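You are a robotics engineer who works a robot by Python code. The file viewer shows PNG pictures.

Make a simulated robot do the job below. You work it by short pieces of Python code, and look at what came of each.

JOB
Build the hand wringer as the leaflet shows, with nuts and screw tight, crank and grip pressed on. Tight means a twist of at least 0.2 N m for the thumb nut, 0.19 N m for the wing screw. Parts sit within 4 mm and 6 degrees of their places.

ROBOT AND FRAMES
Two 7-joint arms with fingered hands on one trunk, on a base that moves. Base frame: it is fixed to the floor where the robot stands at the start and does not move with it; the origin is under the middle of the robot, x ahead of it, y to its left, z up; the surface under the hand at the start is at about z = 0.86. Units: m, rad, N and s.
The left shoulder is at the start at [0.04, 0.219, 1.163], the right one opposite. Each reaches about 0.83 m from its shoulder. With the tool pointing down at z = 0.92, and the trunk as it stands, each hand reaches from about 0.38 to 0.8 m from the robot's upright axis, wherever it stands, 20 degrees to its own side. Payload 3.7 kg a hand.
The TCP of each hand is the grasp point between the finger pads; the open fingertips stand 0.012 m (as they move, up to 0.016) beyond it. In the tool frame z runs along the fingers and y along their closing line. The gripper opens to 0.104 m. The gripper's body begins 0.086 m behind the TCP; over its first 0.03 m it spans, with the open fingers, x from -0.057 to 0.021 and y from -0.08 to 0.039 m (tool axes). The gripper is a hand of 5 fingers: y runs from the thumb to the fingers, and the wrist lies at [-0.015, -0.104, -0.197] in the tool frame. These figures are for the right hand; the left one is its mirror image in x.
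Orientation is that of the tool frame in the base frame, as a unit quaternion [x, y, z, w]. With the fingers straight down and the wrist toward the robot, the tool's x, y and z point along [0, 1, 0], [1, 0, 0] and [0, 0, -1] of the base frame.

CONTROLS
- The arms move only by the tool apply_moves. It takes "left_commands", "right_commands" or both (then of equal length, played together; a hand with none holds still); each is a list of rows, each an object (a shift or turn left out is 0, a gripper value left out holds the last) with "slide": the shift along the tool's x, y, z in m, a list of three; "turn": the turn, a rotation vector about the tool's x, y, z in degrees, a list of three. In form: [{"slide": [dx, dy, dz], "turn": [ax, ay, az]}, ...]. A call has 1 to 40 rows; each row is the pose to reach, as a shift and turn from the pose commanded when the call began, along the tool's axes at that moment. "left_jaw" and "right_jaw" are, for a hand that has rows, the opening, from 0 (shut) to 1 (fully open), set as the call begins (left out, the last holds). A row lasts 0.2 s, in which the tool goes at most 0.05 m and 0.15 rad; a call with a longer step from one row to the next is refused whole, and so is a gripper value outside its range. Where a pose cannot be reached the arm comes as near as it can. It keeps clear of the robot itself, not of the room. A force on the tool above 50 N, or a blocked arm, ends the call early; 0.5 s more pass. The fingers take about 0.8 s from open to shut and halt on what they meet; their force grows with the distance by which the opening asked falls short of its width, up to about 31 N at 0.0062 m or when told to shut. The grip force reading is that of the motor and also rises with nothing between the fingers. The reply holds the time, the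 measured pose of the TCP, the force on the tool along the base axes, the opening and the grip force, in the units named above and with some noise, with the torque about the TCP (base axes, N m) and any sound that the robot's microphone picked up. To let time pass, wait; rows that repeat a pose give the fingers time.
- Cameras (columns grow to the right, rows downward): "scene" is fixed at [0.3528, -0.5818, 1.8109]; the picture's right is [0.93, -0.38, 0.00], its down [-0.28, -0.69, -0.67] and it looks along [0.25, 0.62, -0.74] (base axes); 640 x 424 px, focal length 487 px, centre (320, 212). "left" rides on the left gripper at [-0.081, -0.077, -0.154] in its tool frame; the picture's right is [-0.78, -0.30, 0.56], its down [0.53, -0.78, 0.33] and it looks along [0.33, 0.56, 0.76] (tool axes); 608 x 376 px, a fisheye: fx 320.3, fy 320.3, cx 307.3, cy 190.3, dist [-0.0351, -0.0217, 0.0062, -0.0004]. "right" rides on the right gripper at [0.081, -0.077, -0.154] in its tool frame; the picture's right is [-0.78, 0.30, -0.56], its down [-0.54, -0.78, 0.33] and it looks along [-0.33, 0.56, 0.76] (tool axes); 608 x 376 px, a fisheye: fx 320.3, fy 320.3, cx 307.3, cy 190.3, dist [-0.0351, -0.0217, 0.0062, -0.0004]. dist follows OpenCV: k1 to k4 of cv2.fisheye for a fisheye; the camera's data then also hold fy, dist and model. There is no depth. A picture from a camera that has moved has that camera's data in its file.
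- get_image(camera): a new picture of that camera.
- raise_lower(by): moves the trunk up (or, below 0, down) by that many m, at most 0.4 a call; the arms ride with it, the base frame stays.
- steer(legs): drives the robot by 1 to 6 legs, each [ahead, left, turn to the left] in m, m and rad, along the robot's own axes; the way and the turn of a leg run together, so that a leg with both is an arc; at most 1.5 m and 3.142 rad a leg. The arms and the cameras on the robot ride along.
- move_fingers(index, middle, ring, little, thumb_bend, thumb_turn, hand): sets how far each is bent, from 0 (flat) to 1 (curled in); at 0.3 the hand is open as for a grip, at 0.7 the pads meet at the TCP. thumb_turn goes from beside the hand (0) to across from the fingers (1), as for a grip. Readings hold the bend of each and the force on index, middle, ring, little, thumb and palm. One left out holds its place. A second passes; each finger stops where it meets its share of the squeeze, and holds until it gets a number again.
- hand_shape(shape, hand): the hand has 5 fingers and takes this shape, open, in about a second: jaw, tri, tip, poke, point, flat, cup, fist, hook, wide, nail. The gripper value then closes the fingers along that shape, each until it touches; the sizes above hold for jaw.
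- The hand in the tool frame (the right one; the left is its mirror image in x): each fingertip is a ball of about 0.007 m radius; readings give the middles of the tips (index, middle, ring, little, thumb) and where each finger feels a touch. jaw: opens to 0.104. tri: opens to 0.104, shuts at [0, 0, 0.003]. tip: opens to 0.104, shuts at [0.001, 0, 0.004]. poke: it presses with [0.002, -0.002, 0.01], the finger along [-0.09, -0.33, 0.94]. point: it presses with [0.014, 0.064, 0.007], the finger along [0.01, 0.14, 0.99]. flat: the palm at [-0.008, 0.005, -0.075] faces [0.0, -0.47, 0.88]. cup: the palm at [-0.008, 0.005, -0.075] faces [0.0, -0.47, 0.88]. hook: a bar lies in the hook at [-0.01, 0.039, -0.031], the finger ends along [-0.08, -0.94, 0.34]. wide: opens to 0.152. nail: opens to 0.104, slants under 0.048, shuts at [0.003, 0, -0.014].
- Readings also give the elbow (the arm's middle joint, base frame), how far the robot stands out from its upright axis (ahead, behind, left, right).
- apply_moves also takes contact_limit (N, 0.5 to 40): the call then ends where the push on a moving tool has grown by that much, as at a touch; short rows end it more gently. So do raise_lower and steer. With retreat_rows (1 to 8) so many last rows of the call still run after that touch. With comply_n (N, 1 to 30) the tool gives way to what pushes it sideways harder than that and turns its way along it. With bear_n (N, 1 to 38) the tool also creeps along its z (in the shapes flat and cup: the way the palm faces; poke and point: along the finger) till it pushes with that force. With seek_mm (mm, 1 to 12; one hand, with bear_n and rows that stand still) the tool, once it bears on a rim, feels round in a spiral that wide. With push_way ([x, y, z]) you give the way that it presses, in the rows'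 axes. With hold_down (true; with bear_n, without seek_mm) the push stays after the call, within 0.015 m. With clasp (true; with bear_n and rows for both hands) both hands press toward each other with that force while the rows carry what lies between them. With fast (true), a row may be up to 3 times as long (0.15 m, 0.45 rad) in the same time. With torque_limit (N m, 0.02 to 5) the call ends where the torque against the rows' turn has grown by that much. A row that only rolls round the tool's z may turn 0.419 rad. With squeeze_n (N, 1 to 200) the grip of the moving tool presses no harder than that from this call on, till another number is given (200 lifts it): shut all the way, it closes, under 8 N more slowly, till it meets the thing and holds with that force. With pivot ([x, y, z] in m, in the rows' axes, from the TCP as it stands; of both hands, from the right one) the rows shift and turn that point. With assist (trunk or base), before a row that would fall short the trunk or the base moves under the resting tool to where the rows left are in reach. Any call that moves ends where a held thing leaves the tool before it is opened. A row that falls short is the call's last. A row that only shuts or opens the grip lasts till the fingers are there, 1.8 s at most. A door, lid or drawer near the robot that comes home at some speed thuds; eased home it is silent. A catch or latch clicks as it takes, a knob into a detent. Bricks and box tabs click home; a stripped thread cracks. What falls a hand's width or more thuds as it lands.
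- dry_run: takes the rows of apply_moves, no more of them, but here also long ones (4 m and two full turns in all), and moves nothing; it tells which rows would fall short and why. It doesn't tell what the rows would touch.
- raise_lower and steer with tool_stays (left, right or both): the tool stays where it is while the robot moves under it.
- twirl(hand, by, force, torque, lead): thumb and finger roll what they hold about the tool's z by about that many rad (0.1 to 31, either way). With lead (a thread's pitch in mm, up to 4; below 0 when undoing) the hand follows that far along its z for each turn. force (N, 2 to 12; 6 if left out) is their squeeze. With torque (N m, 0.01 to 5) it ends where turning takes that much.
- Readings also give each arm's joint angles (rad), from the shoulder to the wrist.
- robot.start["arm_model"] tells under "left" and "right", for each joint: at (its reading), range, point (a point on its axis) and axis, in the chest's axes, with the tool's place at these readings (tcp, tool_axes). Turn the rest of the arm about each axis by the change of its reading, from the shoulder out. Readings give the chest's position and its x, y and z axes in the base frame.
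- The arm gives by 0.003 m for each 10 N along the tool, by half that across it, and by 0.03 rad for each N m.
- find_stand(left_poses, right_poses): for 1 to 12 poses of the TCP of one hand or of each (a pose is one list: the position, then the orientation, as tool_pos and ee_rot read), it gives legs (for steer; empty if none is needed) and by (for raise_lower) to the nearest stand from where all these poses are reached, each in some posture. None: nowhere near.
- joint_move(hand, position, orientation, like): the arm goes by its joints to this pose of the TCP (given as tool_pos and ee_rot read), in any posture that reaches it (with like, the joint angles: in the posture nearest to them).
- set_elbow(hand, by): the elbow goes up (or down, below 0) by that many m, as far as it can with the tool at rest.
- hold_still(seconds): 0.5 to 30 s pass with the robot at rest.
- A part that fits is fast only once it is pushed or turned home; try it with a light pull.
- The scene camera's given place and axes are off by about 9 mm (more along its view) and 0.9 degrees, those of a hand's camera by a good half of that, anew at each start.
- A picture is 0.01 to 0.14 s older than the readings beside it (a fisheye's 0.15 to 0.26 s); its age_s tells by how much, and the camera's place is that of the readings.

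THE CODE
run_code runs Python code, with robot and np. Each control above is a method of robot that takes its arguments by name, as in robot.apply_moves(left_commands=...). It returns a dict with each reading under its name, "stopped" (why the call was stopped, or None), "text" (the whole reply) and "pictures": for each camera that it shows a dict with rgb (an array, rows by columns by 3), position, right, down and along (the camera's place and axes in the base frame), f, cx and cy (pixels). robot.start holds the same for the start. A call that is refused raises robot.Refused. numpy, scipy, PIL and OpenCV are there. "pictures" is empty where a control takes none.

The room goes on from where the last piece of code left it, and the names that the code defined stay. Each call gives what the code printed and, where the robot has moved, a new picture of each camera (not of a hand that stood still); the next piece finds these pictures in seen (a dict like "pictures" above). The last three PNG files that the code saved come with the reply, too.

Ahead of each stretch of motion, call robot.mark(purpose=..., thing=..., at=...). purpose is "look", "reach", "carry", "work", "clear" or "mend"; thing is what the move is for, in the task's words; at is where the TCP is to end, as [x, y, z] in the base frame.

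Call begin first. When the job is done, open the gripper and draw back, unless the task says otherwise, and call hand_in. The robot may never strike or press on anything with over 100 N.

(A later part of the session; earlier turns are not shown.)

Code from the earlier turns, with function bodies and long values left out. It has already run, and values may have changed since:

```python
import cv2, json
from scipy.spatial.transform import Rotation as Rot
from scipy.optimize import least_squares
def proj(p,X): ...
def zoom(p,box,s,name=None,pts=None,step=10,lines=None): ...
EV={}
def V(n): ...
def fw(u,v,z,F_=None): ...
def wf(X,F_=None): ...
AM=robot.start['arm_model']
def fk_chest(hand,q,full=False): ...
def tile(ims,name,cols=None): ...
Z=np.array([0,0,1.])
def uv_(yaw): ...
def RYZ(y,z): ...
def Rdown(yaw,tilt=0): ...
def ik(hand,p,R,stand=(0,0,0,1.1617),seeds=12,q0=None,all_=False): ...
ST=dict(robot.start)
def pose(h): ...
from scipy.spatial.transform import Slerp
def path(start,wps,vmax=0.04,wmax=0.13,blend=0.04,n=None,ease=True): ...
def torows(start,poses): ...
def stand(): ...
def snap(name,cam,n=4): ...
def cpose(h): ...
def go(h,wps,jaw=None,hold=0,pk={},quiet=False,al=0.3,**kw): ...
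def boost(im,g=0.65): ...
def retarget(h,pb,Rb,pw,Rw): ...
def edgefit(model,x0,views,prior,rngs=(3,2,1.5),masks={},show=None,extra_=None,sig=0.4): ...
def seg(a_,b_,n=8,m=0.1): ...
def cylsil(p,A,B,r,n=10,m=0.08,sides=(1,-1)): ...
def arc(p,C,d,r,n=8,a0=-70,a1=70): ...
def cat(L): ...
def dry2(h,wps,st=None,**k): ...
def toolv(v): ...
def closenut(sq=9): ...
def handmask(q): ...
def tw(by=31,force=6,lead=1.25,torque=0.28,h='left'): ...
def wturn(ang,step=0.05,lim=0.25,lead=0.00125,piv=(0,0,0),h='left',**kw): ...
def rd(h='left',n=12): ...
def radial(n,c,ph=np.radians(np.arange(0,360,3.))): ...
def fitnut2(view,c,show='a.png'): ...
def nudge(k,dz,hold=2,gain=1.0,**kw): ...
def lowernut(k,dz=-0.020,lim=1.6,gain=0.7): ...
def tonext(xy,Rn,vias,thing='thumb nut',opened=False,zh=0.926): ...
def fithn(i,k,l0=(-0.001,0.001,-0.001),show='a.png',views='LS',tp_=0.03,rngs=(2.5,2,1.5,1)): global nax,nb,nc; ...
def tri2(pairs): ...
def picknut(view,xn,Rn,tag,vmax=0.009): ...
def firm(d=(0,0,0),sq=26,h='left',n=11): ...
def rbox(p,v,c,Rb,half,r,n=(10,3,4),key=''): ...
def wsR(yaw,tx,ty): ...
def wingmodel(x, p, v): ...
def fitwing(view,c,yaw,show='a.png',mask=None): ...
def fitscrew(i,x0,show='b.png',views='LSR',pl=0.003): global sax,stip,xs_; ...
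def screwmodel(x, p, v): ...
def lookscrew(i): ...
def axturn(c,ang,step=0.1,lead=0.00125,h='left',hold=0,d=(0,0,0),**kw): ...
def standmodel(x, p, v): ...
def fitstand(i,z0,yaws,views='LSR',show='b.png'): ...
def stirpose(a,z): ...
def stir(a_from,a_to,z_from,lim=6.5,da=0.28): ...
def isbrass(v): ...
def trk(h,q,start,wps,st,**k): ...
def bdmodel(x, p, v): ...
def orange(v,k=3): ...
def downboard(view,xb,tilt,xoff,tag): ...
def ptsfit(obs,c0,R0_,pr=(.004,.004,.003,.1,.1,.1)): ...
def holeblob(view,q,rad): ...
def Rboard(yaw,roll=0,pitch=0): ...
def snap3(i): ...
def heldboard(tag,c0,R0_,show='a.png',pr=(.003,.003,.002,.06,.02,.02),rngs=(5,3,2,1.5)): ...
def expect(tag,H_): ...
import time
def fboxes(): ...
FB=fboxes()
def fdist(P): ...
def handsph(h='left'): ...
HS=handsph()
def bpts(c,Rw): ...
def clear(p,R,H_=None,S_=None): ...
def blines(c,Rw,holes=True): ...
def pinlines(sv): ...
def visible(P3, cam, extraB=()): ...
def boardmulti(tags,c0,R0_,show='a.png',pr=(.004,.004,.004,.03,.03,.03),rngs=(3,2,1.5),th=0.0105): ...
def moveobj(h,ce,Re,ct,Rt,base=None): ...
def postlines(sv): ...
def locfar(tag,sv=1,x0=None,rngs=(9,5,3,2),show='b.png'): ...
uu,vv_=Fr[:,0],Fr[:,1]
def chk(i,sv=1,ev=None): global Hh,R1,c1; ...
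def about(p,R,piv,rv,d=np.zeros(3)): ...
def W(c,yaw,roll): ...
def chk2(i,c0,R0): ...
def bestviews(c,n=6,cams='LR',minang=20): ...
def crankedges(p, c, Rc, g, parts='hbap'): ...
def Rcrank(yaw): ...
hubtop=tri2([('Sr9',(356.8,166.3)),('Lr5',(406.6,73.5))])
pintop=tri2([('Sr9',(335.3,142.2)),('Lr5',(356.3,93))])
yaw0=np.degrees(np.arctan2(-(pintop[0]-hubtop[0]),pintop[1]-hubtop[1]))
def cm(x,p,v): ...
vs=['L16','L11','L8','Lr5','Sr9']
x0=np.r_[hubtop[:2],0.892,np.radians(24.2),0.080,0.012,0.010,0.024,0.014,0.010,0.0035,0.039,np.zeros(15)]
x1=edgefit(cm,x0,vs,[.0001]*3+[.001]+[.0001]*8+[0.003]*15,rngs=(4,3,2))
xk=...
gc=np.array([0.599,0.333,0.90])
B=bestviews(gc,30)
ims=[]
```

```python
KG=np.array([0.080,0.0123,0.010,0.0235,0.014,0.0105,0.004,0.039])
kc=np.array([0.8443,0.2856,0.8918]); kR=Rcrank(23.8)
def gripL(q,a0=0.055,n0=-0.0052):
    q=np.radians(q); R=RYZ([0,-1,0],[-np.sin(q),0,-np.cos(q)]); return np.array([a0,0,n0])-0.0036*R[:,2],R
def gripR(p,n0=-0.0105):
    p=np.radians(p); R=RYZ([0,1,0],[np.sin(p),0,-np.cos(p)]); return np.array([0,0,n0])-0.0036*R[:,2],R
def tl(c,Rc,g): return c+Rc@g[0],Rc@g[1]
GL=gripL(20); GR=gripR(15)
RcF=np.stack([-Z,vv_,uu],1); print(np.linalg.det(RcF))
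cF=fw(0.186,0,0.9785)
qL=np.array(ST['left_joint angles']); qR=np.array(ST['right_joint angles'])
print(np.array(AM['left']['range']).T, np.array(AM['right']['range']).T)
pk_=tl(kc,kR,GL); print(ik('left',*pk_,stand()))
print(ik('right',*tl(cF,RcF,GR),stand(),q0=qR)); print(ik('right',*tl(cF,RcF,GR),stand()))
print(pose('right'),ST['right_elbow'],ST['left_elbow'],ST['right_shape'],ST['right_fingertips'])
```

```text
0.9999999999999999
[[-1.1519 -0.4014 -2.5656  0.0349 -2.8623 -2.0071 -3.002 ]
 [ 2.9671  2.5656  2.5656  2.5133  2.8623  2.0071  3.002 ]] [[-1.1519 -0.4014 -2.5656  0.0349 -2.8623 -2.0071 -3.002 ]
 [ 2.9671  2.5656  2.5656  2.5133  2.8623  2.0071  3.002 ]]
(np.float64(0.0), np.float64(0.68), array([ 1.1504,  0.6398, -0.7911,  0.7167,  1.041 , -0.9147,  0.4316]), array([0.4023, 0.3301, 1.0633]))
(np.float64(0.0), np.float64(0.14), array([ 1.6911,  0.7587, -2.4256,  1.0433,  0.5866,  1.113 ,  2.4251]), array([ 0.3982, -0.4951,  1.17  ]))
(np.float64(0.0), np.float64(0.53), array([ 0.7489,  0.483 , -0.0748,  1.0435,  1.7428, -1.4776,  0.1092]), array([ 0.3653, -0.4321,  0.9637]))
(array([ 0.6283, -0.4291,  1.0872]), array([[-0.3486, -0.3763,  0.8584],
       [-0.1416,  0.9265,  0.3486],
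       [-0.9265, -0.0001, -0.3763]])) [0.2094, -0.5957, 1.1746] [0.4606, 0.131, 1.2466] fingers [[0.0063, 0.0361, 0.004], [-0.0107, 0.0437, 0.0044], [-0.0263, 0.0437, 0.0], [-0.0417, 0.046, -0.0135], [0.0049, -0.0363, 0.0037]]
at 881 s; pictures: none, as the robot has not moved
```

```python
def Rhand(psi,tau,rho=0):
    # b horizontal at yaw psi; n tilted back (toward the robot) by tau
    b=np.array([np.cos(np.radians(psi)),np.sin(np.radians(psi)),0]); a0=np.cross(b,Z); t=np.radians(tau)
    n=Z*np.cos(t)-a0*np.sin(t); a=np.cross(b,n); return np.stack([a,b,n],1)@Rot.from_euler('x',rho,degrees=True).as_matrix()
qL0=np.array([1.7,0.8,-1.7,1.0,1.1,-1.0,0.6]); qR0=np.array([1.3,0.7,-1.0,1.3,1.5,-1.3,0.2])
def ikb(h,p,R,seeds):
    rg=np.array(AM[h]['range']); mid=rg.mean(1); hw=(rg[:,1]-rg[:,0])/2; st=stand()
    Rb_=Rot.from_euler('z',st[2],degrees=True).as_matrix(); pc=Rb_.T@(np.array(p)-[st[0],st[1],st[3]]); Rc=Rb_.T@R
    def f(q):
        a,b=fk_chest(h,q); return np.concatenate([(a-pc)*100,Rot.from_matrix(b@Rc.T).as_rotvec()*20,0.05*((q-mid)/hw)**3,0.01*(q-s)])
    out=[]
    for s in seeds:
        r=least_squares(f,s,bounds=(rg[:,0],rg[:,1]),max_nfev=30); out.append((round(np.linalg.norm(r.fun[:6]),2),round(float(np.min(hw-np.abs(r.x-mid))),2),np.round(r.x,2)))
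    return out
t0=time.time()
for c in([0.55,0.10,1.17],[0.58,-0.07,1.20],[0.52,-0.07,1.17],[0.52,0.12,1.03]):
    for psi,tau in((90,0),(90,35),(90,70),(110,0),(110,35),(70,35),(130,20)):
        Rh=Rhand(psi,tau); L_=ikb('left',*tl(np.array(c),Rh,GL),[qL0])[0]; R_=ikb('right',*tl(np.array(c),Rh,GR),[qR0])[0]
        print(c,psi,tau,'L',*L_,'R',*R_)
print(time.time()-t0)
```

```text
[0.55, 0.1, 1.17] 90 0 L 0.0 0.12 [ 1.82  0.51 -1.35  0.9   2.3  -1.89 -0.77] R 0.0 0.43 [ 1.88  0.03 -1.3   1.38  1.7  -1.22 -0.21]
[0.55, 0.1, 1.17] 90 35 L 0.0 0.45 [ 1.79  0.78 -1.09  1.51  1.99 -1.56 -0.75] R 0.0 0.48 [ 1.92  0.08 -1.41  1.82  1.04 -1.15  0.07]
[0.55, 0.1, 1.17] 90 70 L 0.0 0.43 [ 1.51  0.96 -0.7   2.08  1.59 -1.33 -0.73] R 0.0 0.43 [ 1.69  0.03 -1.51  2.05  0.21 -1.38  0.04]
[0.55, 0.1, 1.17] 110 0 L 0.0 0.3 [ 1.75  0.71 -1.2   1.17  2.17 -1.71 -0.42] R 0.0 0.41 [ 1.85  0.01 -1.28  1.24  1.94 -1.27 -0.69]
[0.55, 0.1, 1.17] 110 35 L 0.0 0.45 [ 1.74  0.83 -0.99  1.66  1.76 -1.56 -0.37] R 0.0 0.59 [ 1.75  0.19 -1.28  1.8   1.25 -0.97 -0.44]
[0.55, 0.1, 1.17] 70 35 L 0.0 0.35 [ 1.82  0.69 -1.16  1.35  2.17 -1.66 -1.1 ] R 0.0 0.32 [ 2.09 -0.08 -1.53  1.71  1.05 -1.35  0.42]
[0.55, 0.1, 1.17] 130 20 L 0.0 0.48 [ 1.81  0.9  -1.13  1.63  1.82 -1.53 -0.03] R 0.0 0.51 [ 1.72  0.11 -1.19  1.43  1.88 -1.15 -1.1 ]
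[0.58, -0.07, 1.2] 90 0 L 0.2 0.07 [ 1.93 -0.13 -1.35  0.13  2.23 -1.94 -0.87] R 0.0 0.53 [ 1.75  0.41 -1.04  1.56  1.75 -1.48 -0.4 ]
[0.58, -0.07, 1.2] 90 35 L 0.0 0.57 [ 1.92  0.32 -1.21  1.22  1.91 -1.44 -0.62] R 0.0 0.47 [ 1.68  0.54 -1.06  2.05  1.22 -1.28 -0.32]
[0.58, -0.07, 1.2] 90 70 L 0.0 0.66 [ 1.96  0.54 -1.24  1.85  1.43 -1.14 -0.4 ] R 0.0 0.15 [ 1.49  0.61 -1.18  2.37  0.41 -1.17 -0.29]
[0.58, -0.07, 1.2] 110 0 L 0.0 0.39 [ 1.81  0.26 -1.17  0.9   2.06 -1.62 -0.28] R 0.0 0.48 [ 1.77  0.38 -1.08  1.4   1.99 -1.53 -0.83]
[0.58, -0.07, 1.2] 110 35 L 0.0 0.63 [ 1.99  0.4  -1.3   1.39  1.76 -1.37 -0.2 ] R 0.0 0.57 [ 1.53  0.57 -0.89  1.94  1.52 -1.2  -0.84]
[0.58, -0.07, 1.2] 70 35 L 0.0 0.43 [ 1.9   0.21 -1.17  1.    2.05 -1.58 -1.01] R 0.0 0.47 [ 1.87  0.43 -1.25  2.05  1.05 -1.48  0.11]
[0.58, -0.07, 1.2] 130 20 L 0.0 0.61 [ 1.98  0.45 -1.33  1.4   1.78 -1.39  0.18] R 0.0 0.53 [ 1.6   0.44 -0.9   1.53  1.96 -1.47 -1.25]
[0.52, -0.07, 1.17] 90 0 L 0.0 0.34 [ 1.76  0.25 -1.2   1.04  2.19 -1.67 -0.45] R 0.0 0.56 [ 1.69  0.49 -1.02  1.86  1.72 -1.44 -0.2 ]
[0.52, -0.07, 1.17] 90 35 L 0.0 0.61 [ 1.84  0.44 -1.15  1.58  1.84 -1.4  -0.39] R 0.0 0.22 [ 1.66  0.57 -1.06  2.29  1.15 -1.35 -0.12]
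[0.52, -0.07, 1.17] 90 70 L 0.0 0.41 [ 1.96  0.59 -1.22  2.11  1.36 -1.18 -0.17] R 1.58 0.0 [ 1.59  0.56 -1.33  2.51  0.35 -1.35 -0.1 ]
[0.52, -0.07, 1.17] 110 0 L 0.0 0.49 [ 1.68  0.43 -1.09  1.35  2.01 -1.52 -0.05] R 0.0 0.49 [ 1.63  0.45 -0.96  1.72  1.9  -1.51 -0.61]
[0.52, -0.07, 1.17] 110 35 L 0.0 0.62 [ 1.92  0.49 -1.22  1.72  1.69 -1.39  0.02] R 0.0 0.31 [ 1.47  0.63 -0.88  2.2   1.44 -1.2  -0.64]
[0.52, -0.07, 1.17] 70 35 L 0.0 0.54 [ 1.83  0.36 -1.15  1.42  2.03 -1.46 -0.79] R 0.0 0.25 [ 1.92  0.43 -1.3   2.27  1.06 -1.55  0.34]
[0.52, -0.07, 1.17] 130 20 L 0.0 0.56 [ 1.86  0.54 -1.19  1.73  1.68 -1.45  0.4 ] R 0.0 0.62 [ 1.52  0.54 -0.88  1.84  1.93 -1.38 -1.08]
[0.52, 0.12, 1.03] 90 0 L 0.0 0.3 [ 1.44  0.73 -1.18  1.31  2.12 -1.7  -0.77] R 0.0 0.43 [ 1.63  0.03 -1.44  1.63  1.37 -1.06  0.01]
[0.52, 0.12, 1.03] 90 35 L 0.0 0.64 [ 1.5   1.04 -1.16  1.88  1.91 -1.28 -0.81] R 0.0 0.38 [ 1.72 -0.02 -1.67  1.95  0.63 -1.16  0.39]
[0.52, 0.12, 1.03] 90 70 L 0.0 0.12 [ 1.42  1.37 -1.13  2.39  1.46 -0.79 -0.75] R 0.0 0.36 [ 1.19 -0.05 -1.66  2.01 -0.29 -1.42 -0.06]
[0.52, 0.12, 1.03] 110 0 L 0.0 0.44 [ 1.3   0.88 -0.98  1.5   2.   -1.56 -0.46] R 0.0 0.44 [ 1.6   0.03 -1.42  1.51  1.67 -1.04 -0.54]
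[0.52, 0.12, 1.03] 110 35 L 0.0 0.49 [ 1.44  1.1  -1.07  2.02  1.67 -1.25 -0.39] R 0.0 0.55 [ 1.54  0.15 -1.53  1.96  0.78 -0.87 -0.14]
[0.52, 0.12, 1.03] 70 35 L 0.0 0.59 [ 1.51  0.94 -1.17  1.74  2.07 -1.42 -1.16] R 0.0 0.19 [ 1.78 -0.21 -1.69  1.82  0.7  -1.47  0.65]
[0.52, 0.12, 1.03] 130 20 L 0.0 0.54 [ 1.34  1.12 -0.99  1.97  1.66 -1.31 -0.04] R 0.0 0.54 [ 1.49  0.13 -1.36  1.66  1.6  -0.93 -0.99]
12.183035850524902
at 881 s; pictures: none, as the robot has not moved
```

```python
ch=np.array([0.56,-0.06,1.21]); Rh=Rhand(112,25)
hL=tl(ch,Rh,GL); hR=tl(ch,Rh,GR)
def back(w,d): return (w[0]-d*w[1][:,2],w[1])
def mid(w1,w2,t,dp=(0,0,0)):
    return (w1[0]*(1-t)+w2[0]*t+np.array(dp),Slerp([0,1],Rot.from_matrix([w1[1],w2[1]]))(t).as_matrix())
fin=tl(cF,RcF,GR); pre=tl(cF+0.06*uu,RcF,GR)
pR=cpose('right')
chainR=[mid(pR,back(hR,0.05),0.4,(0,0,0.09)),back(hR,0.05),hR,mid(hR,pre,0.35,(0,-0.03,0.12)),mid(hR,pre,0.7,(0,-0.06,0.10)),pre,fin]
def dryl(h,wps,st=None,**k):
    st=st or cpose(h); rows=torows(st,path(st,wps,**k)); 
    return len(rows),robot.dry_run(**{h+'_commands':rows})['text'].split('\n')[0][:330]
print(dryl('right',chainR,vmax=0.06,wmax=0.2))
q=qR.copy(); s=pR
for w in chainR:
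    q,emax,worst,els=trk('right',q,s,[w],stand(),vmax=0.05,wmax=0.15); s=w; print(np.round(q,2),emax,worst[0],np.round(els[-1],2))
pL=cpose('left')
chainL=[(pL[0]+0.03*Z-0.012*vv_,pL[1]),(fw(-0.03,-0.09,1.15),Rdown(19,4)),(fw(-0.2,0.03,1.18),Rdown(20,0)),(pk_[0]+[-0.04,-0.03,0.13],pk_[1]),(pk_[0]+0.06*Z,pk_[1]),pk_,(pk_[0]+0.06*Z,pk_[1]),mid(pk_,hL,0.5,(0,0.03,0.13)),hL]
print(dryl('left',chainL,vmax=0.06,wmax=0.2))
q=qL.copy(); s=pL
for w in chainL:
    q,emax,worst,els=trk('left',q,s,[w],stand(),vmax=0.05,wmax=0.15); s=w; print(np.round(q,2),emax,worst[0],np.round(els[-1],2))
```

```text
(23, 'every row is in reach')
[ 2.51  1.2  -2.05  1.79 -0.56  0.95  1.3 ] 0 0.45 [ 0.24 -0.58  1.26]
[ 2.61  0.62 -2.04  1.85 -0.49  0.7   1.86] 0 0.36 [ 0.3  -0.46  1.38]
[ 2.5   0.57 -2.07  1.83 -0.52  0.62  1.81] 0 0.46 [ 0.33 -0.44  1.37]
[ 2.37  0.74 -2.1   1.37 -0.17  1.08  2.06] 0 0.47 [ 0.34 -0.49  1.32]
[ 2.03  0.85 -2.21  1.02  0.09  1.3   2.33] 0 0.35 [ 0.36 -0.52  1.24]
[ 1.51  0.73 -2.2   0.67  0.41  1.34  2.58] 0 0.34 [ 0.4  -0.49  1.13]
[ 1.6   0.82 -2.21  1.04  0.39  1.07  2.52] 0 0.36 [ 0.39 -0.51  1.15]
(26, 'every row is in reach')
[ 1.93 -0.02 -1.69  1.81  1.23 -1.77  2.1 ] 0 0.23 [0.45 0.13 1.27]
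[ 2.1   0.1  -1.48  1.75  1.44 -1.88  1.89] 0 0.12 [0.43 0.16 1.32]
[ 2.08  0.67 -1.47  1.83  1.42 -1.82  1.43] 0 0.13 [0.38 0.33 1.29]
[ 1.61  0.91 -1.5   1.16  1.37 -0.98  0.82] 0 0.26 [0.37 0.39 1.17]
[ 1.48  0.76 -1.46  0.78  1.49 -0.83  0.55] 0 0.74 [0.4  0.35 1.14]
[ 1.37  0.72 -1.45  0.72  1.51 -0.72  0.51] 0 0.68 [0.4  0.35 1.11]
[ 1.48  0.76 -1.46  0.78  1.48 -0.83  0.55] 0 0.72 [0.4  0.35 1.14]
[ 1.87  0.79 -1.33  1.24  1.68 -1.32  0.14] 0 0.69 [0.38 0.36 1.23]
[ 1.96  0.42 -1.25  1.35  1.86 -1.45 -0.15] 0 0.56 [0.43 0.26 1.28]
at 881 s; pictures: scene
```

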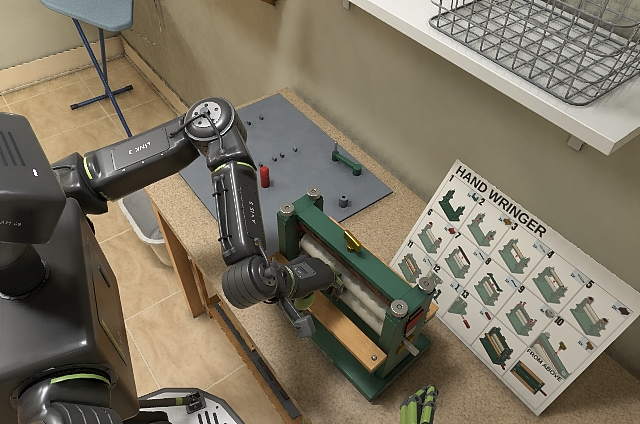

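```python
FB['bdN']=((-152,-91,984),(152,-51,994.5)); FB['bdF']=((-152,51,984),(152,91,994.5)); FB['shaft']=((150,-6,972.5),(181,6,984.5))
def shelfd(p,R,S_):
    P_=p+S_[:,:3]@R.T; d=P_[:,0]*np.cos(np.radians(13.8))+P_[:,1]*np.sin(np.radians(13.8))
    return round(float((np.hypot(np.maximum(0.77-d,0),np.maximum(np.abs(P_[:,2]-1.415)-0.015,0))-S_[:,3]).min()*1000)), round(float((1.0-d-S_[:,3]).min()*1000))
pL=cpose('left')
wps=[(pL[0]+0.022*Z-0.002*vv_,pL[1]),(fw(-0.01,-0.10,1.10),Rdown(19,5)),(fw(-0.06,-0.085,1.165),Rdown(19,0)),(fw(-0.22,0.02,1.17),Rdown(20,-4)),(pk_[0]+[-0.05,-0.04,0.15],pk_[1]),(pk_[0]+0.07*Z,pk_[1])]
for a,b in path(pL,wps,vmax=0.04,blend=0.03): print(np.round(wf(a)*1000),clear(a,b),shelfd(a,b,HS))
print(dry2('left',wps,vmax=0.04,blend=0.03))
```

```text
[  -1.  -79. 1030.] hand [(19.6, 'wood', 7), (19.8, 'top', 8)] (361, 450)
[  -5.  -89. 1064.] hand [(21.7, 'top', 7), (31.9, 'wing', 7)] (343, 459)
[ -14.  -97. 1100.] hand [(35.4, 'top', 1), (38.7, 'wing', 2)] (324, 467)
[ -35.  -93. 1132.] hand [(40.5, 'wing', 1), (44.5, 'top', 0)] (301, 463)
[ -60.  -83. 1158.] hand [(46.4, 'wing', 1), (53.2, 'top', 0)] (278, 454)
[ -91.  -65. 1166.] hand [(39.7, 'nutsL', 5), (50.7, 'top', 0)] (260, 438)
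[-124.  -43. 1167.] hand [(33.3, 'nutsL', 5), (48.3, 'postL', 5)] (243, 419)
[-157.  -21. 1168.] hand [(33.9, 'nutsL', 0), (48.9, 'postL', 0)] (226, 400)
[-190.    1. 1169.] hand [(42.6, 'nutsL', 0), (57.2, 'postL', 0)] (210, 381)
[-219.   25. 1166.] hand [(60.4, 'nutsL', 0), (72.2, 'postL', 0)] (196, 359)
[-236.   56. 1151.] hand [(76.0, 'nutsL', 0), (85.1, 'postL', 0)] (188, 330)
[-251.   89. 1134.] hand [(89.2, 'nutsL', 14), (95.4, 'postL', 14)] (177, 299)
[-266.  122. 1117.] hand [(108.5, 'nutsL', 15), (114.7, 'postL', 15)] (165, 268)
[-280.  154. 1100.] hand [(134.6, 'nutsL', 15), (139.0, 'postL', 15)] (152, 238)
[-295.  187. 1083.] hand [(156.3, 'nutsL', 34), (168.5, 'postL', 16)] (142, 207)
[-310.  220. 1066.] hand [(171.8, 'nutsL', 34), (184.5, 'postL', 34)] (139, 176)
[-324.  252. 1049.] hand [(193.8, 'nutsL', 34), (204.9, 'postL', 34)] (144, 146)
[-336.  280. 1025.] hand [(211.9, 'nutsL', 34), (221.2, 'postL', 34)] (159, 119)
[-345.  304.  994.] hand [(226.4, 'nutsL', 34), (233.6, 'postL', 34)] (184, 97)
[-351.  321.  971.] hand [(240.4, 'nutsL', 34), (246.3, 'postL', 34)] (206, 80)
[-354.  329.  960.] hand [(247.9, 'nutsL', 34), (253.1, 'postL', 34)] (216, 72)
every row is in reach
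at 881 s; pictures: scene
```

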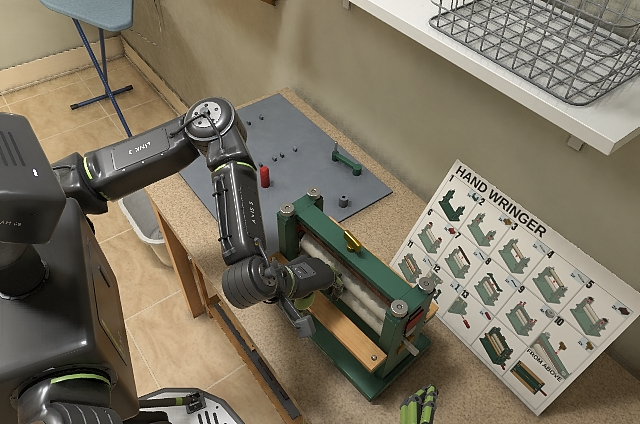

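```python
robot.mark(purpose='reach',thing='crank',at=[float(a) for a in pk_[0]])
r=go('left',wps,pk=dict(vmax=0.04,blend=0.03),hold=3,al=0)
snap3('s0'); EV['Rs0']=EV['Rq6'].copy()
def crankfit(tags,c0,R0_,pr=(.004,.004,.003,.05,.05,.05),rngs=(6,4,2,1.5),show='a.png',g=None,parts='hbap',masks=None,gpr=None):
    g0=KG if g is None else g; pf=lambda x:(c0+x[:3],R0_@Rot.from_rotvec(x[3:6]).as_matrix())
    m=lambda x,p,v:crankedges(p,*pf(x),g0+(x[6:] if gpr is not None else 0),parts)
    ms={t:(handmask if t[0]=='L' else (lambda q:handmask(np.c_[614.6-q[:,0],q[:,1]]))) for t in tags if t[0]!='S'}
    if masks: ms.update(masks)
    x=edgefit(m,np.zeros(6 if gpr is None else 14),tags,list(pr)+(list(gpr) if gpr is not None else []),rngs=rngs,show=show,masks=ms)
    if gpr is not None: print('g',np.round((g0+x[6:])*1000,1))
    return pf(x)
c_,R_=crankfit(['Ls0'],kc,kR,pr=(.005,.005,.003,.005,.005,.05),rngs=(9,6,4,2,1.5),parts='hbp')
print(np.round(c_*1000,1),np.round(np.degrees(Rot.from_matrix(kR.T@R_).as_rotvec()),2))
```

```text
>> left_mean force: [-0.28, -0.07, 0.06] | right_mean force: [0.05, -0.18, 0.09] | left joints allow a turn about the tool's z of: [0.524, -0.873]
left t 886.4 p [0.8221, 0.3354, 0.9601] F [0.5, 0.3, 0.3] M [-0.04, 0.04, 0.02] w 0.0472 ff [0.0, 0.1, 0.0, 0.1, 0.1, 0.1] q [1.569, 0.771, -1.623, 0.824, 1.573, -0.806, 0.599]
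  err mm [ 0.5 -1.6  0.1] deg [-0.22 -0.06  0.07]
n {'Ls0': 20} med res px 0.15
[845.8 287.1 895.4] [ 0.04 -0.   -0.  ]
at 886 s; pictures: scene, left, a.png
```

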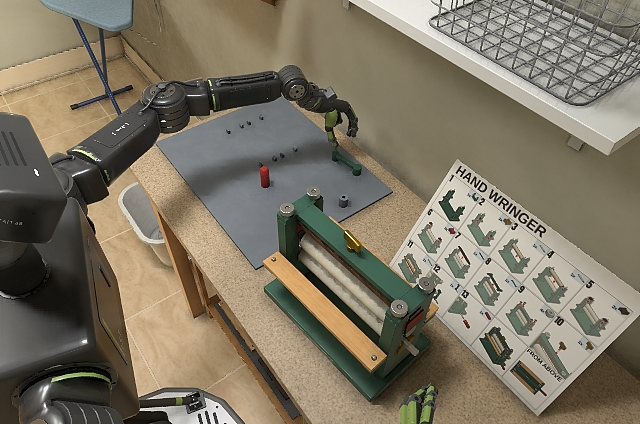

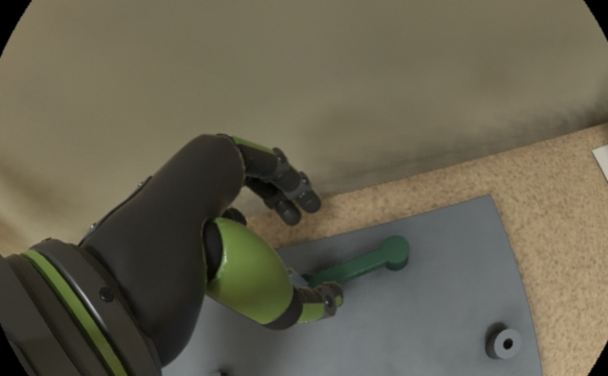

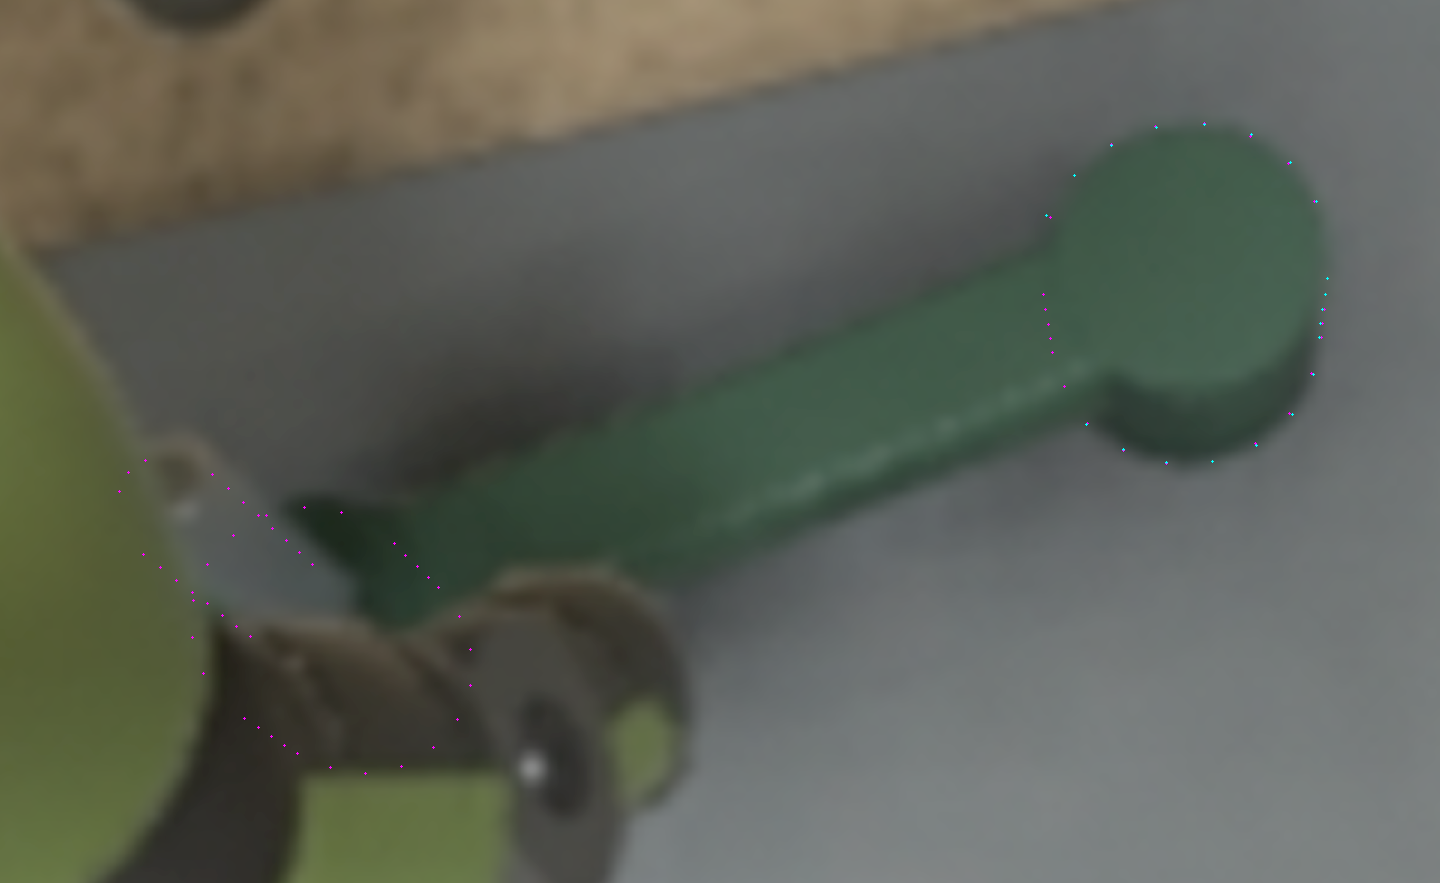

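```python
print(ST['left_bend'])
GL=gripL(12,a0=0.059)
c_,R_=crankfit(['Ls0'],kc,kR,pr=(.005,.005,.0005,.001,.001,.05),rngs=(9,6,4,2,1.5),parts='ha',show=None)
print(np.round(c_*1000,1),np.round(np.degrees(Rot.from_matrix(kR.T@R_).as_rotvec()),2))
pv,Rv=toolv('Ls0'); g_=tl(c_,R_,GL); w=retarget('left',pv,Rv,g_[0]+0.028*Z,g_[1])
print(np.round((w[0]-cpose('left')[0])*1000,1),dry2('left',[w,(w[0]-0.03*Z,w[1])]))
r=go('left',[w],pk=dict(vmax=0.015),jaw=0.38,hold=3,al=0,contact_limit=3)
snap3('s1')
c_,R_=crankfit(['Ls1'],c_,R_,pr=(.004,.004,.003,.001,.001,.03),rngs=(6,4,2,1.5),parts='hap')
print(np.round(c_*1000,1),np.round(np.degrees(Rot.from_matrix(kR.T@R_).as_rotvec()),2)); print(ST['left_fingertips'])
```

```text
[0.52, 0.52, 0.95, 0.96, 0.52, 1.0]
n {'Ls0': 34} med res px 0.16
[847.  287.1 892. ] [ 0.01 -0.   -0.21]
[  0.1   6.  -41.9] every row is in reach
  >> left_mean force: [0.07, -0.1, -0.25] | right_mean force: [0.04, -0.24, -0.04] | left joints allow a turn about the tool's z of: [0.524, -0.698]
left t 888.9 p [0.822, 0.3409, 0.9184] F [-0.5, 0.8, 1.0] M [0.02, -0.03, 0.01] w 0.0408 ff [0.0, 0.1, 0.0, 0.1, 0.0, 0.1] q [1.527, 0.703, -1.669, 0.756, 1.478, -0.799, 0.6]
  err mm [ 0.3 -2.1  0.3] deg [-0.23  0.12  0.06]
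n {'Ls1': 39} med res px 0.18
[847.5 287.4 892.2] [ 0.01 -0.   -0.5 ]
[[-0.0091, 0.0267, 0.0038], [0.0092, 0.0273, 0.004], [0.0257, -0.0068, -0.0556], [0.0362, -0.0084, -0.062], [-0.0009, -0.0283, 0.0032]]
at 889 s; pictures: scene, left, a.png
```

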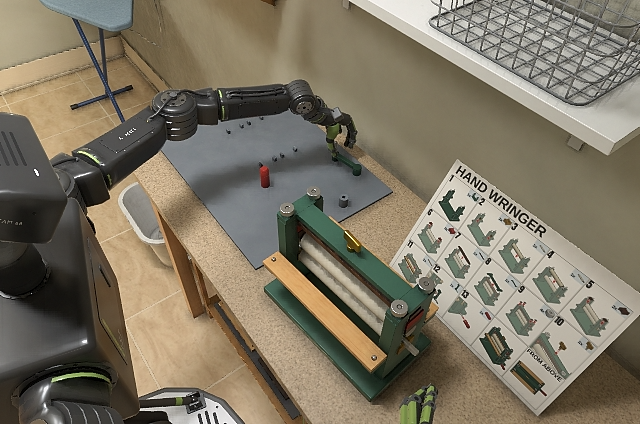

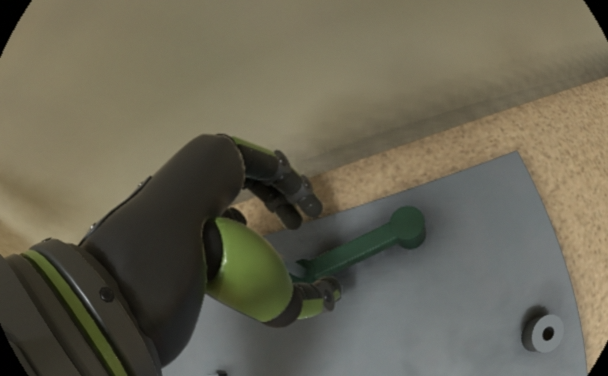

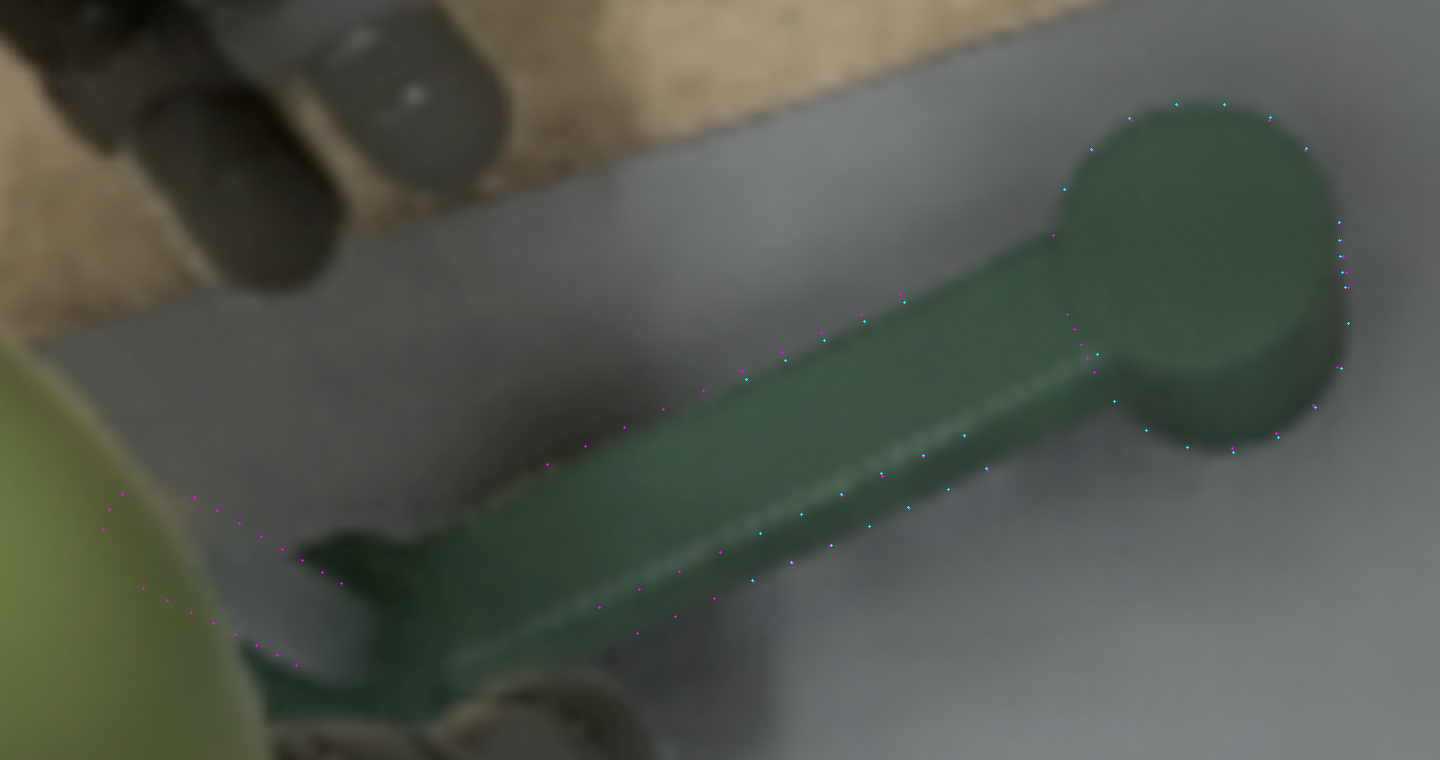

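```python
pv,Rv=toolv('Ls1'); g_=tl(c_,R_,GL); w=retarget('left',pv,Rv,g_[0]+0.0008*g_[1][:,1],g_[1])
print(np.round((w[0]-cpose('left')[0])*1000,1))
r=go('left',[w],pk=dict(vmax=0.008),jaw=0.27,hold=3,al=0,contact_limit=2.5)
snap3('s2')
c_,R_=crankfit(['Ls2'],c_,R_,pr=(.004,.004,.003,.001,.001,.03),rngs=(6,4,2,1.5),parts='hap')
def incrank(tag,c_,R_,h='left'):
    pv,Rv=toolv(tag); T_=np.array(ST[h+'_fingertips'])[[0,1,4]]; print('tips in crank',np.round((pv+T_@Rv.T-c_)@R_*1000,1).tolist())
    return dict(p=Rv.T@(c_-pv),R=Rv.T@R_)
print(np.round(c_*1000,1),np.round(np.degrees(Rot.from_matrix(kR.T@R_).as_rotvec()),2)); HK=incrank('Ls2',c_,R_)
```

```text
[  0.4   0.4 -28.6]
  >> left_mean force: [-0.31, -0.23, 0.02] | right_mean force: [0.03, -0.02, 0.11] | left joints allow a turn about the tool's z of: [0.349, -0.698]
left t 890.9 p [0.8227, 0.3411, 0.8892] F [-0.3, -0.3, -0.3] M [-0.02, 0.01, -0.01] w 0.0279 ff [0.0, 0.1, 0.1, 0.0, 0.0, 0.0] q [1.468, 0.682, -1.655, 0.717, 1.477, -0.75, 0.581]
  err mm [ 0.6 -2.3 -0.3] deg [-0.08  0.26 -0.12]
n {'Ls2': 28} med res px 0.16
[846.5 286.6 894.5] [ 0.02 -0.   -0.69]
tips in crank [[49.5, -22.0, -6.4], [67.1, -21.9, -10.3], [59.1, 20.4, -6.7]]
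at 891 s; pictures: scene, left, a.png
```

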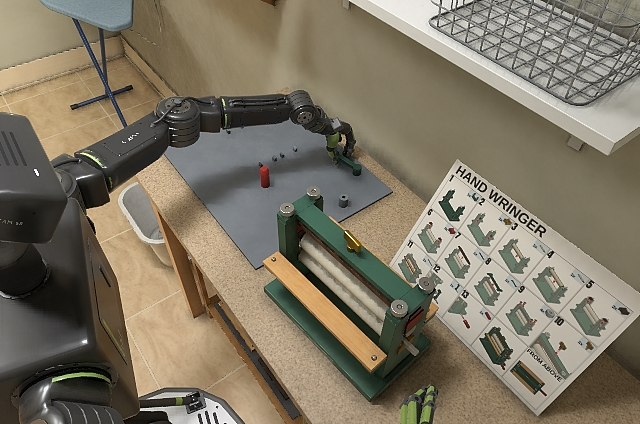

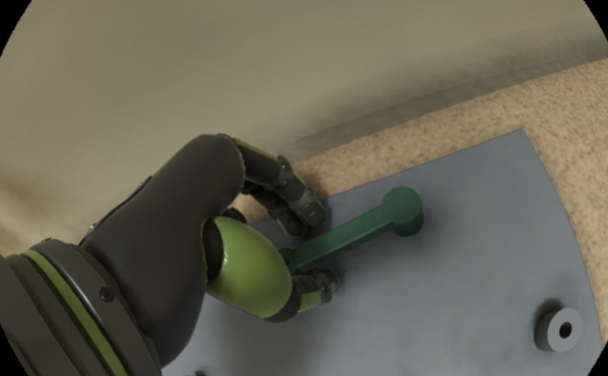

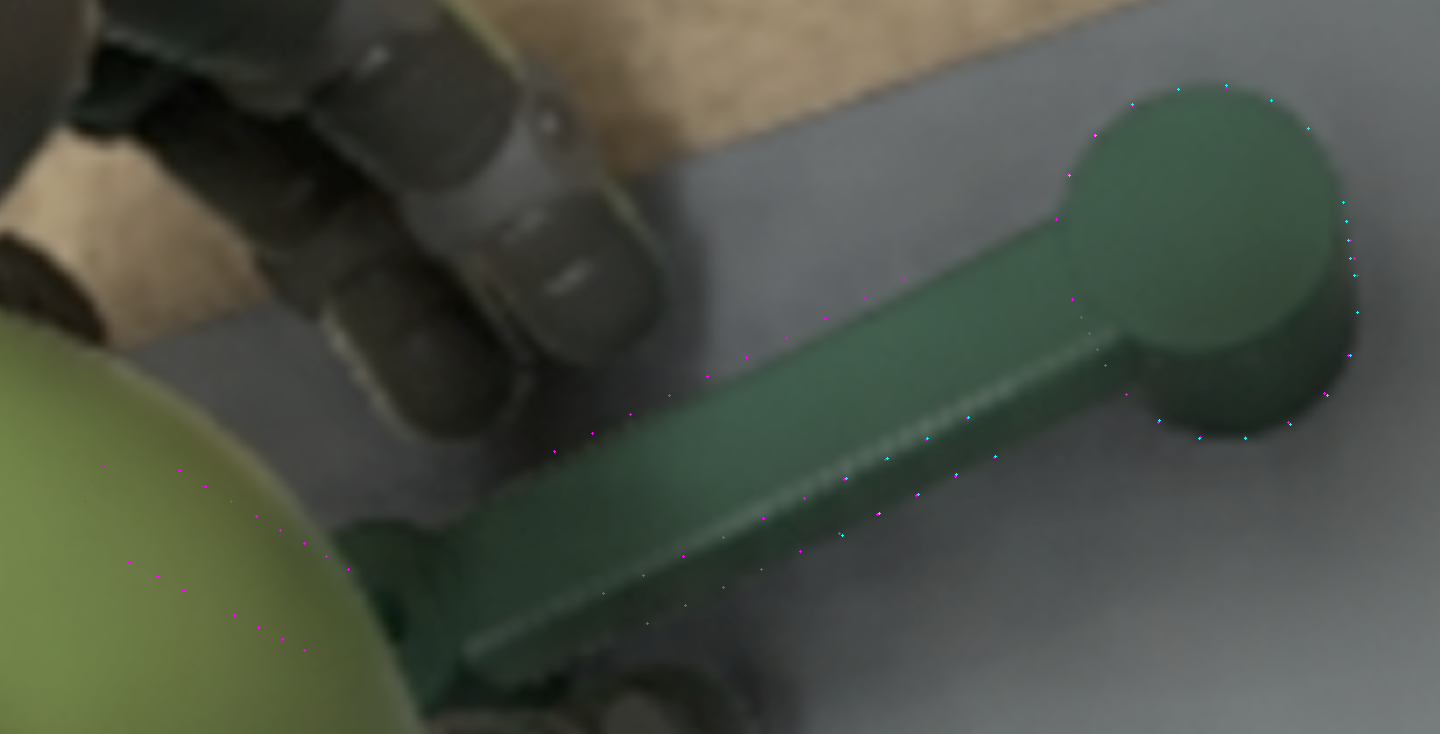

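```python
KG[1]=0.0125; KG[4]=0.0134
p,R=cpose('left')
r=go('left',[(p+0.0005*Z,R)],jaw=0.0,hold=10,al=0,squeeze_n=24); print(ST['left_fingertips'],ST['left_touch'])
snap('Ls3','left'); EV.pop('Ls3',None)
c_,R_=crankfit(['Ls3'],c_-[0,0,0.002],R_,pr=(.004,.004,.003,.01,.01,.05),rngs=(6,4,2,1.5),parts='hap')
print(np.round(c_*1000,1),np.round(np.degrees(Rot.from_matrix(kR.T@R_).as_rotvec()),2)); HK=incrank('Ls3',c_,R_)
```

```text
>> left_mean force: [-0.05, 0.3, 0.16] | left_touch: [[-0.0089, 0.0054, 0.0037], [0.0121, 0.0046, 0.003], -, -, [-0.0001, -0.0092, 0.0032]] | right_mean force: [-0.08, 0.06, 0.26] | left joints allow a turn about the tool's z of: [0.349, -0.698]
left t 894.1 p [0.8228, 0.3411, 0.8896] F [0.6, -0.3, 0.7] M [-0.02, 0.0, 0.0] w 0.0072 ff [12.0, 11.9, 0.1, 0.1, 23.9, 0.1] q [1.468, 0.682, -1.655, 0.717, 1.475, -0.75, 0.581]
  err mm [ 0.7 -2.3 -0.4] deg [-0.04  0.1  -0.1 ]
[[-0.0094, 0.0094, 0.0034], [0.0108, 0.0087, 0.0037], [0.0249, -0.0049, -0.0661], [0.0369, -0.0045, -0.0704], [-0.0005, -0.0132, 0.0034]] [[-0.0089, 0.0054, 0.0037], [0.0121, 0.0046, 0.003], None, None, [-0.0001, -0.0092, 0.0032]]
n {'Ls3': 36} med res px 0.22
[848.2 286.1 892. ] [ 1.59  0.05 -0.71]
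tips in crank [[50.5, -9.4, -2.5], [70.2, -8.8, -6.9], [59.1, 13.1, -4.9]]
at 894 s; pictures: scene, left, a.png
```

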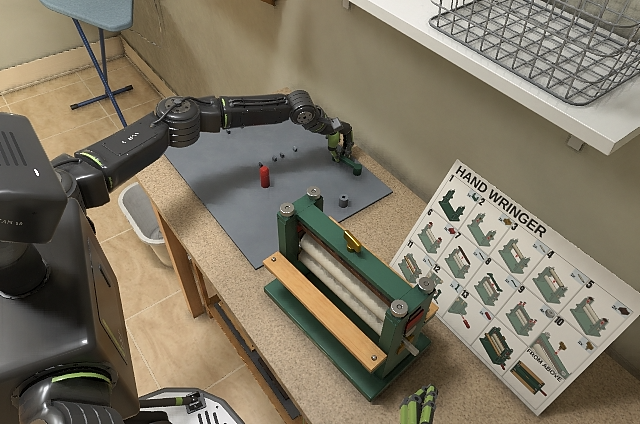

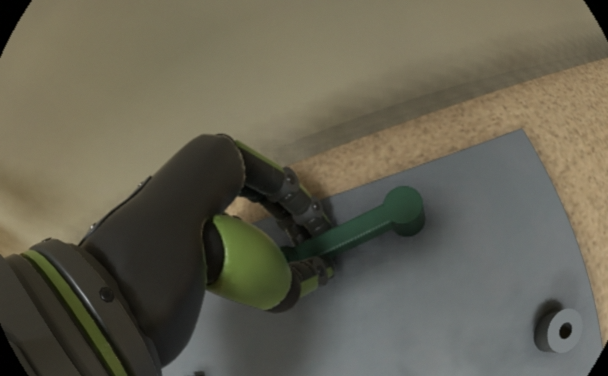

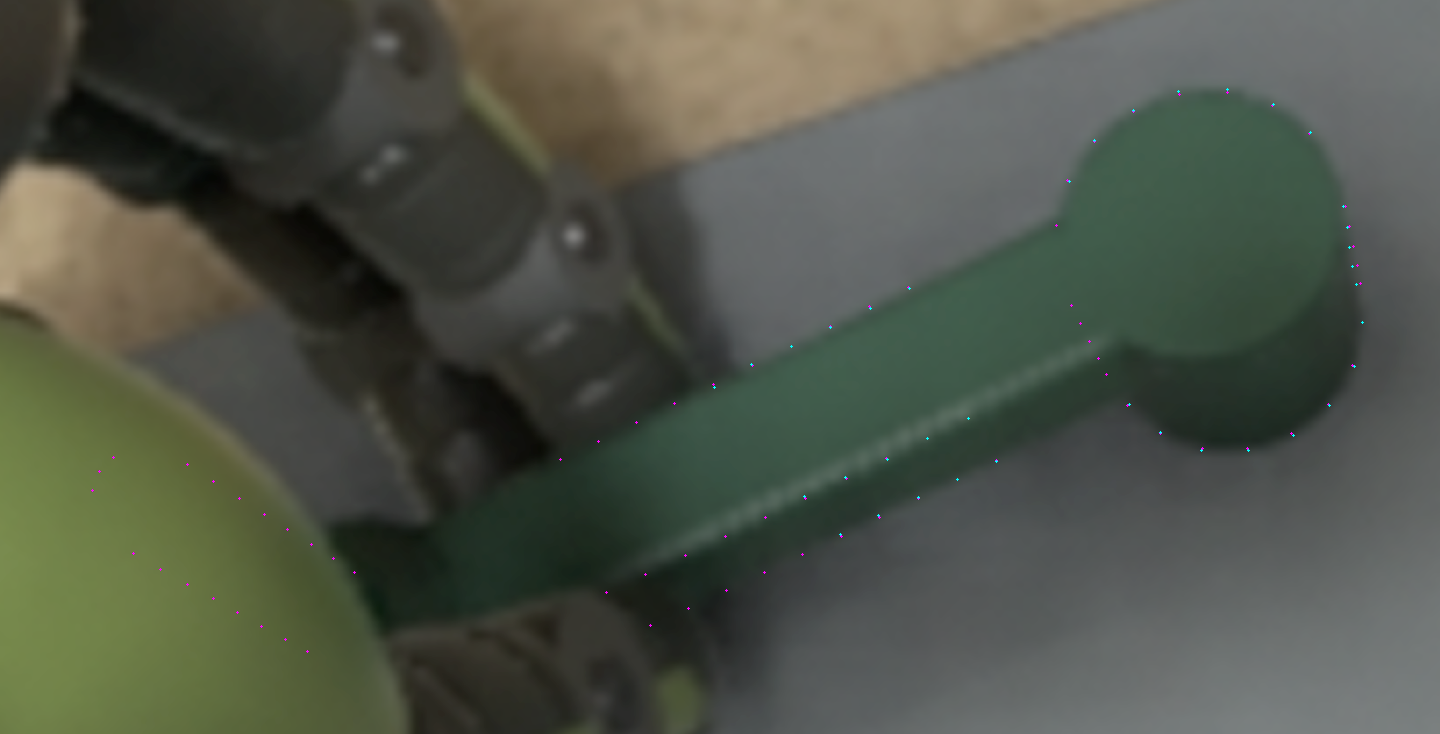

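```python
p,R=cpose('left')
robot.mark(purpose='carry',thing='crank',at=[float(a) for a in hL[0]])
r=go('left',[(p+0.012*Z,R),(p+0.05*Z+[-0.008,-0.003,0],R)],pk=dict(vmax=0.014),hold=3,al=0); print(ST['left_fingertips'],ST['left_touch'])
snap3('s4')
c_,R_=crankfit(['Ls4'],*expect('Ls4',HK),pr=(.004,.004,.003,.05,.08,.05),rngs=(8,6,4,2,1.5),parts='hap')
print(np.round(c_*1000,1),np.round(np.degrees(Rot.from_matrix(kR.T@R_).as_rotvec()),2)); HK2=incrank('Ls4',c_,R_)
print(np.round(HK['p']*1000,1),np.round(HK2['p']*1000,1))
```

```text
>> left_mean force: [-0.23, 0.05, -0.95] | left_touch: [[-0.0076, 0.0053, 0.003], [0.005, 0.0043, 0.0037], -, -, [-0.0001, -0.0096, 0.0029]] | right_mean force: [-0.32, 0.12, 0.49] | left joints allow a turn about the tool's z of: [0.698, -0.873]
left t 895.9 p [0.8147, 0.3399, 0.9389] F [0.1, 0.0, -0.8] M [-0.01, 0.05, -0.01] w 0.0064 ff [9.4, 14.8, 0.0, 0.0, 23.8, 0.1] q [1.588, 0.745, -1.714, 0.845, 1.473, -0.829, 0.648]
  err mm [ 0.6 -0.5 -1.1] deg [-0.08  0.26 -0.12]
[[-0.0077, 0.0101, 0.0033], [0.0061, 0.0095, 0.0041], [0.025, -0.004, -0.0663], [0.0375, -0.0052, -0.0708], [-0.0022, -0.0137, 0.0031]] [[-0.0076, 0.0053, 0.003], [0.005, 0.0043, 0.0037], None, None, [-0.0001, -0.0096, 0.0029]]
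n {'Ls4': 37} med res px 0.18
[842.9 284.1 939.3] [ 1.61 -0.71  1.8 ]
tips in crank [[52.2, -9.5, -1.9], [65.5, -9.6, -5.7], [58.7, 14.0, -3.6]]
[-59.4  -0.1  10.9] [-59.5   2.9  12.5]
at 896 s; pictures: scene, left, a.png
```

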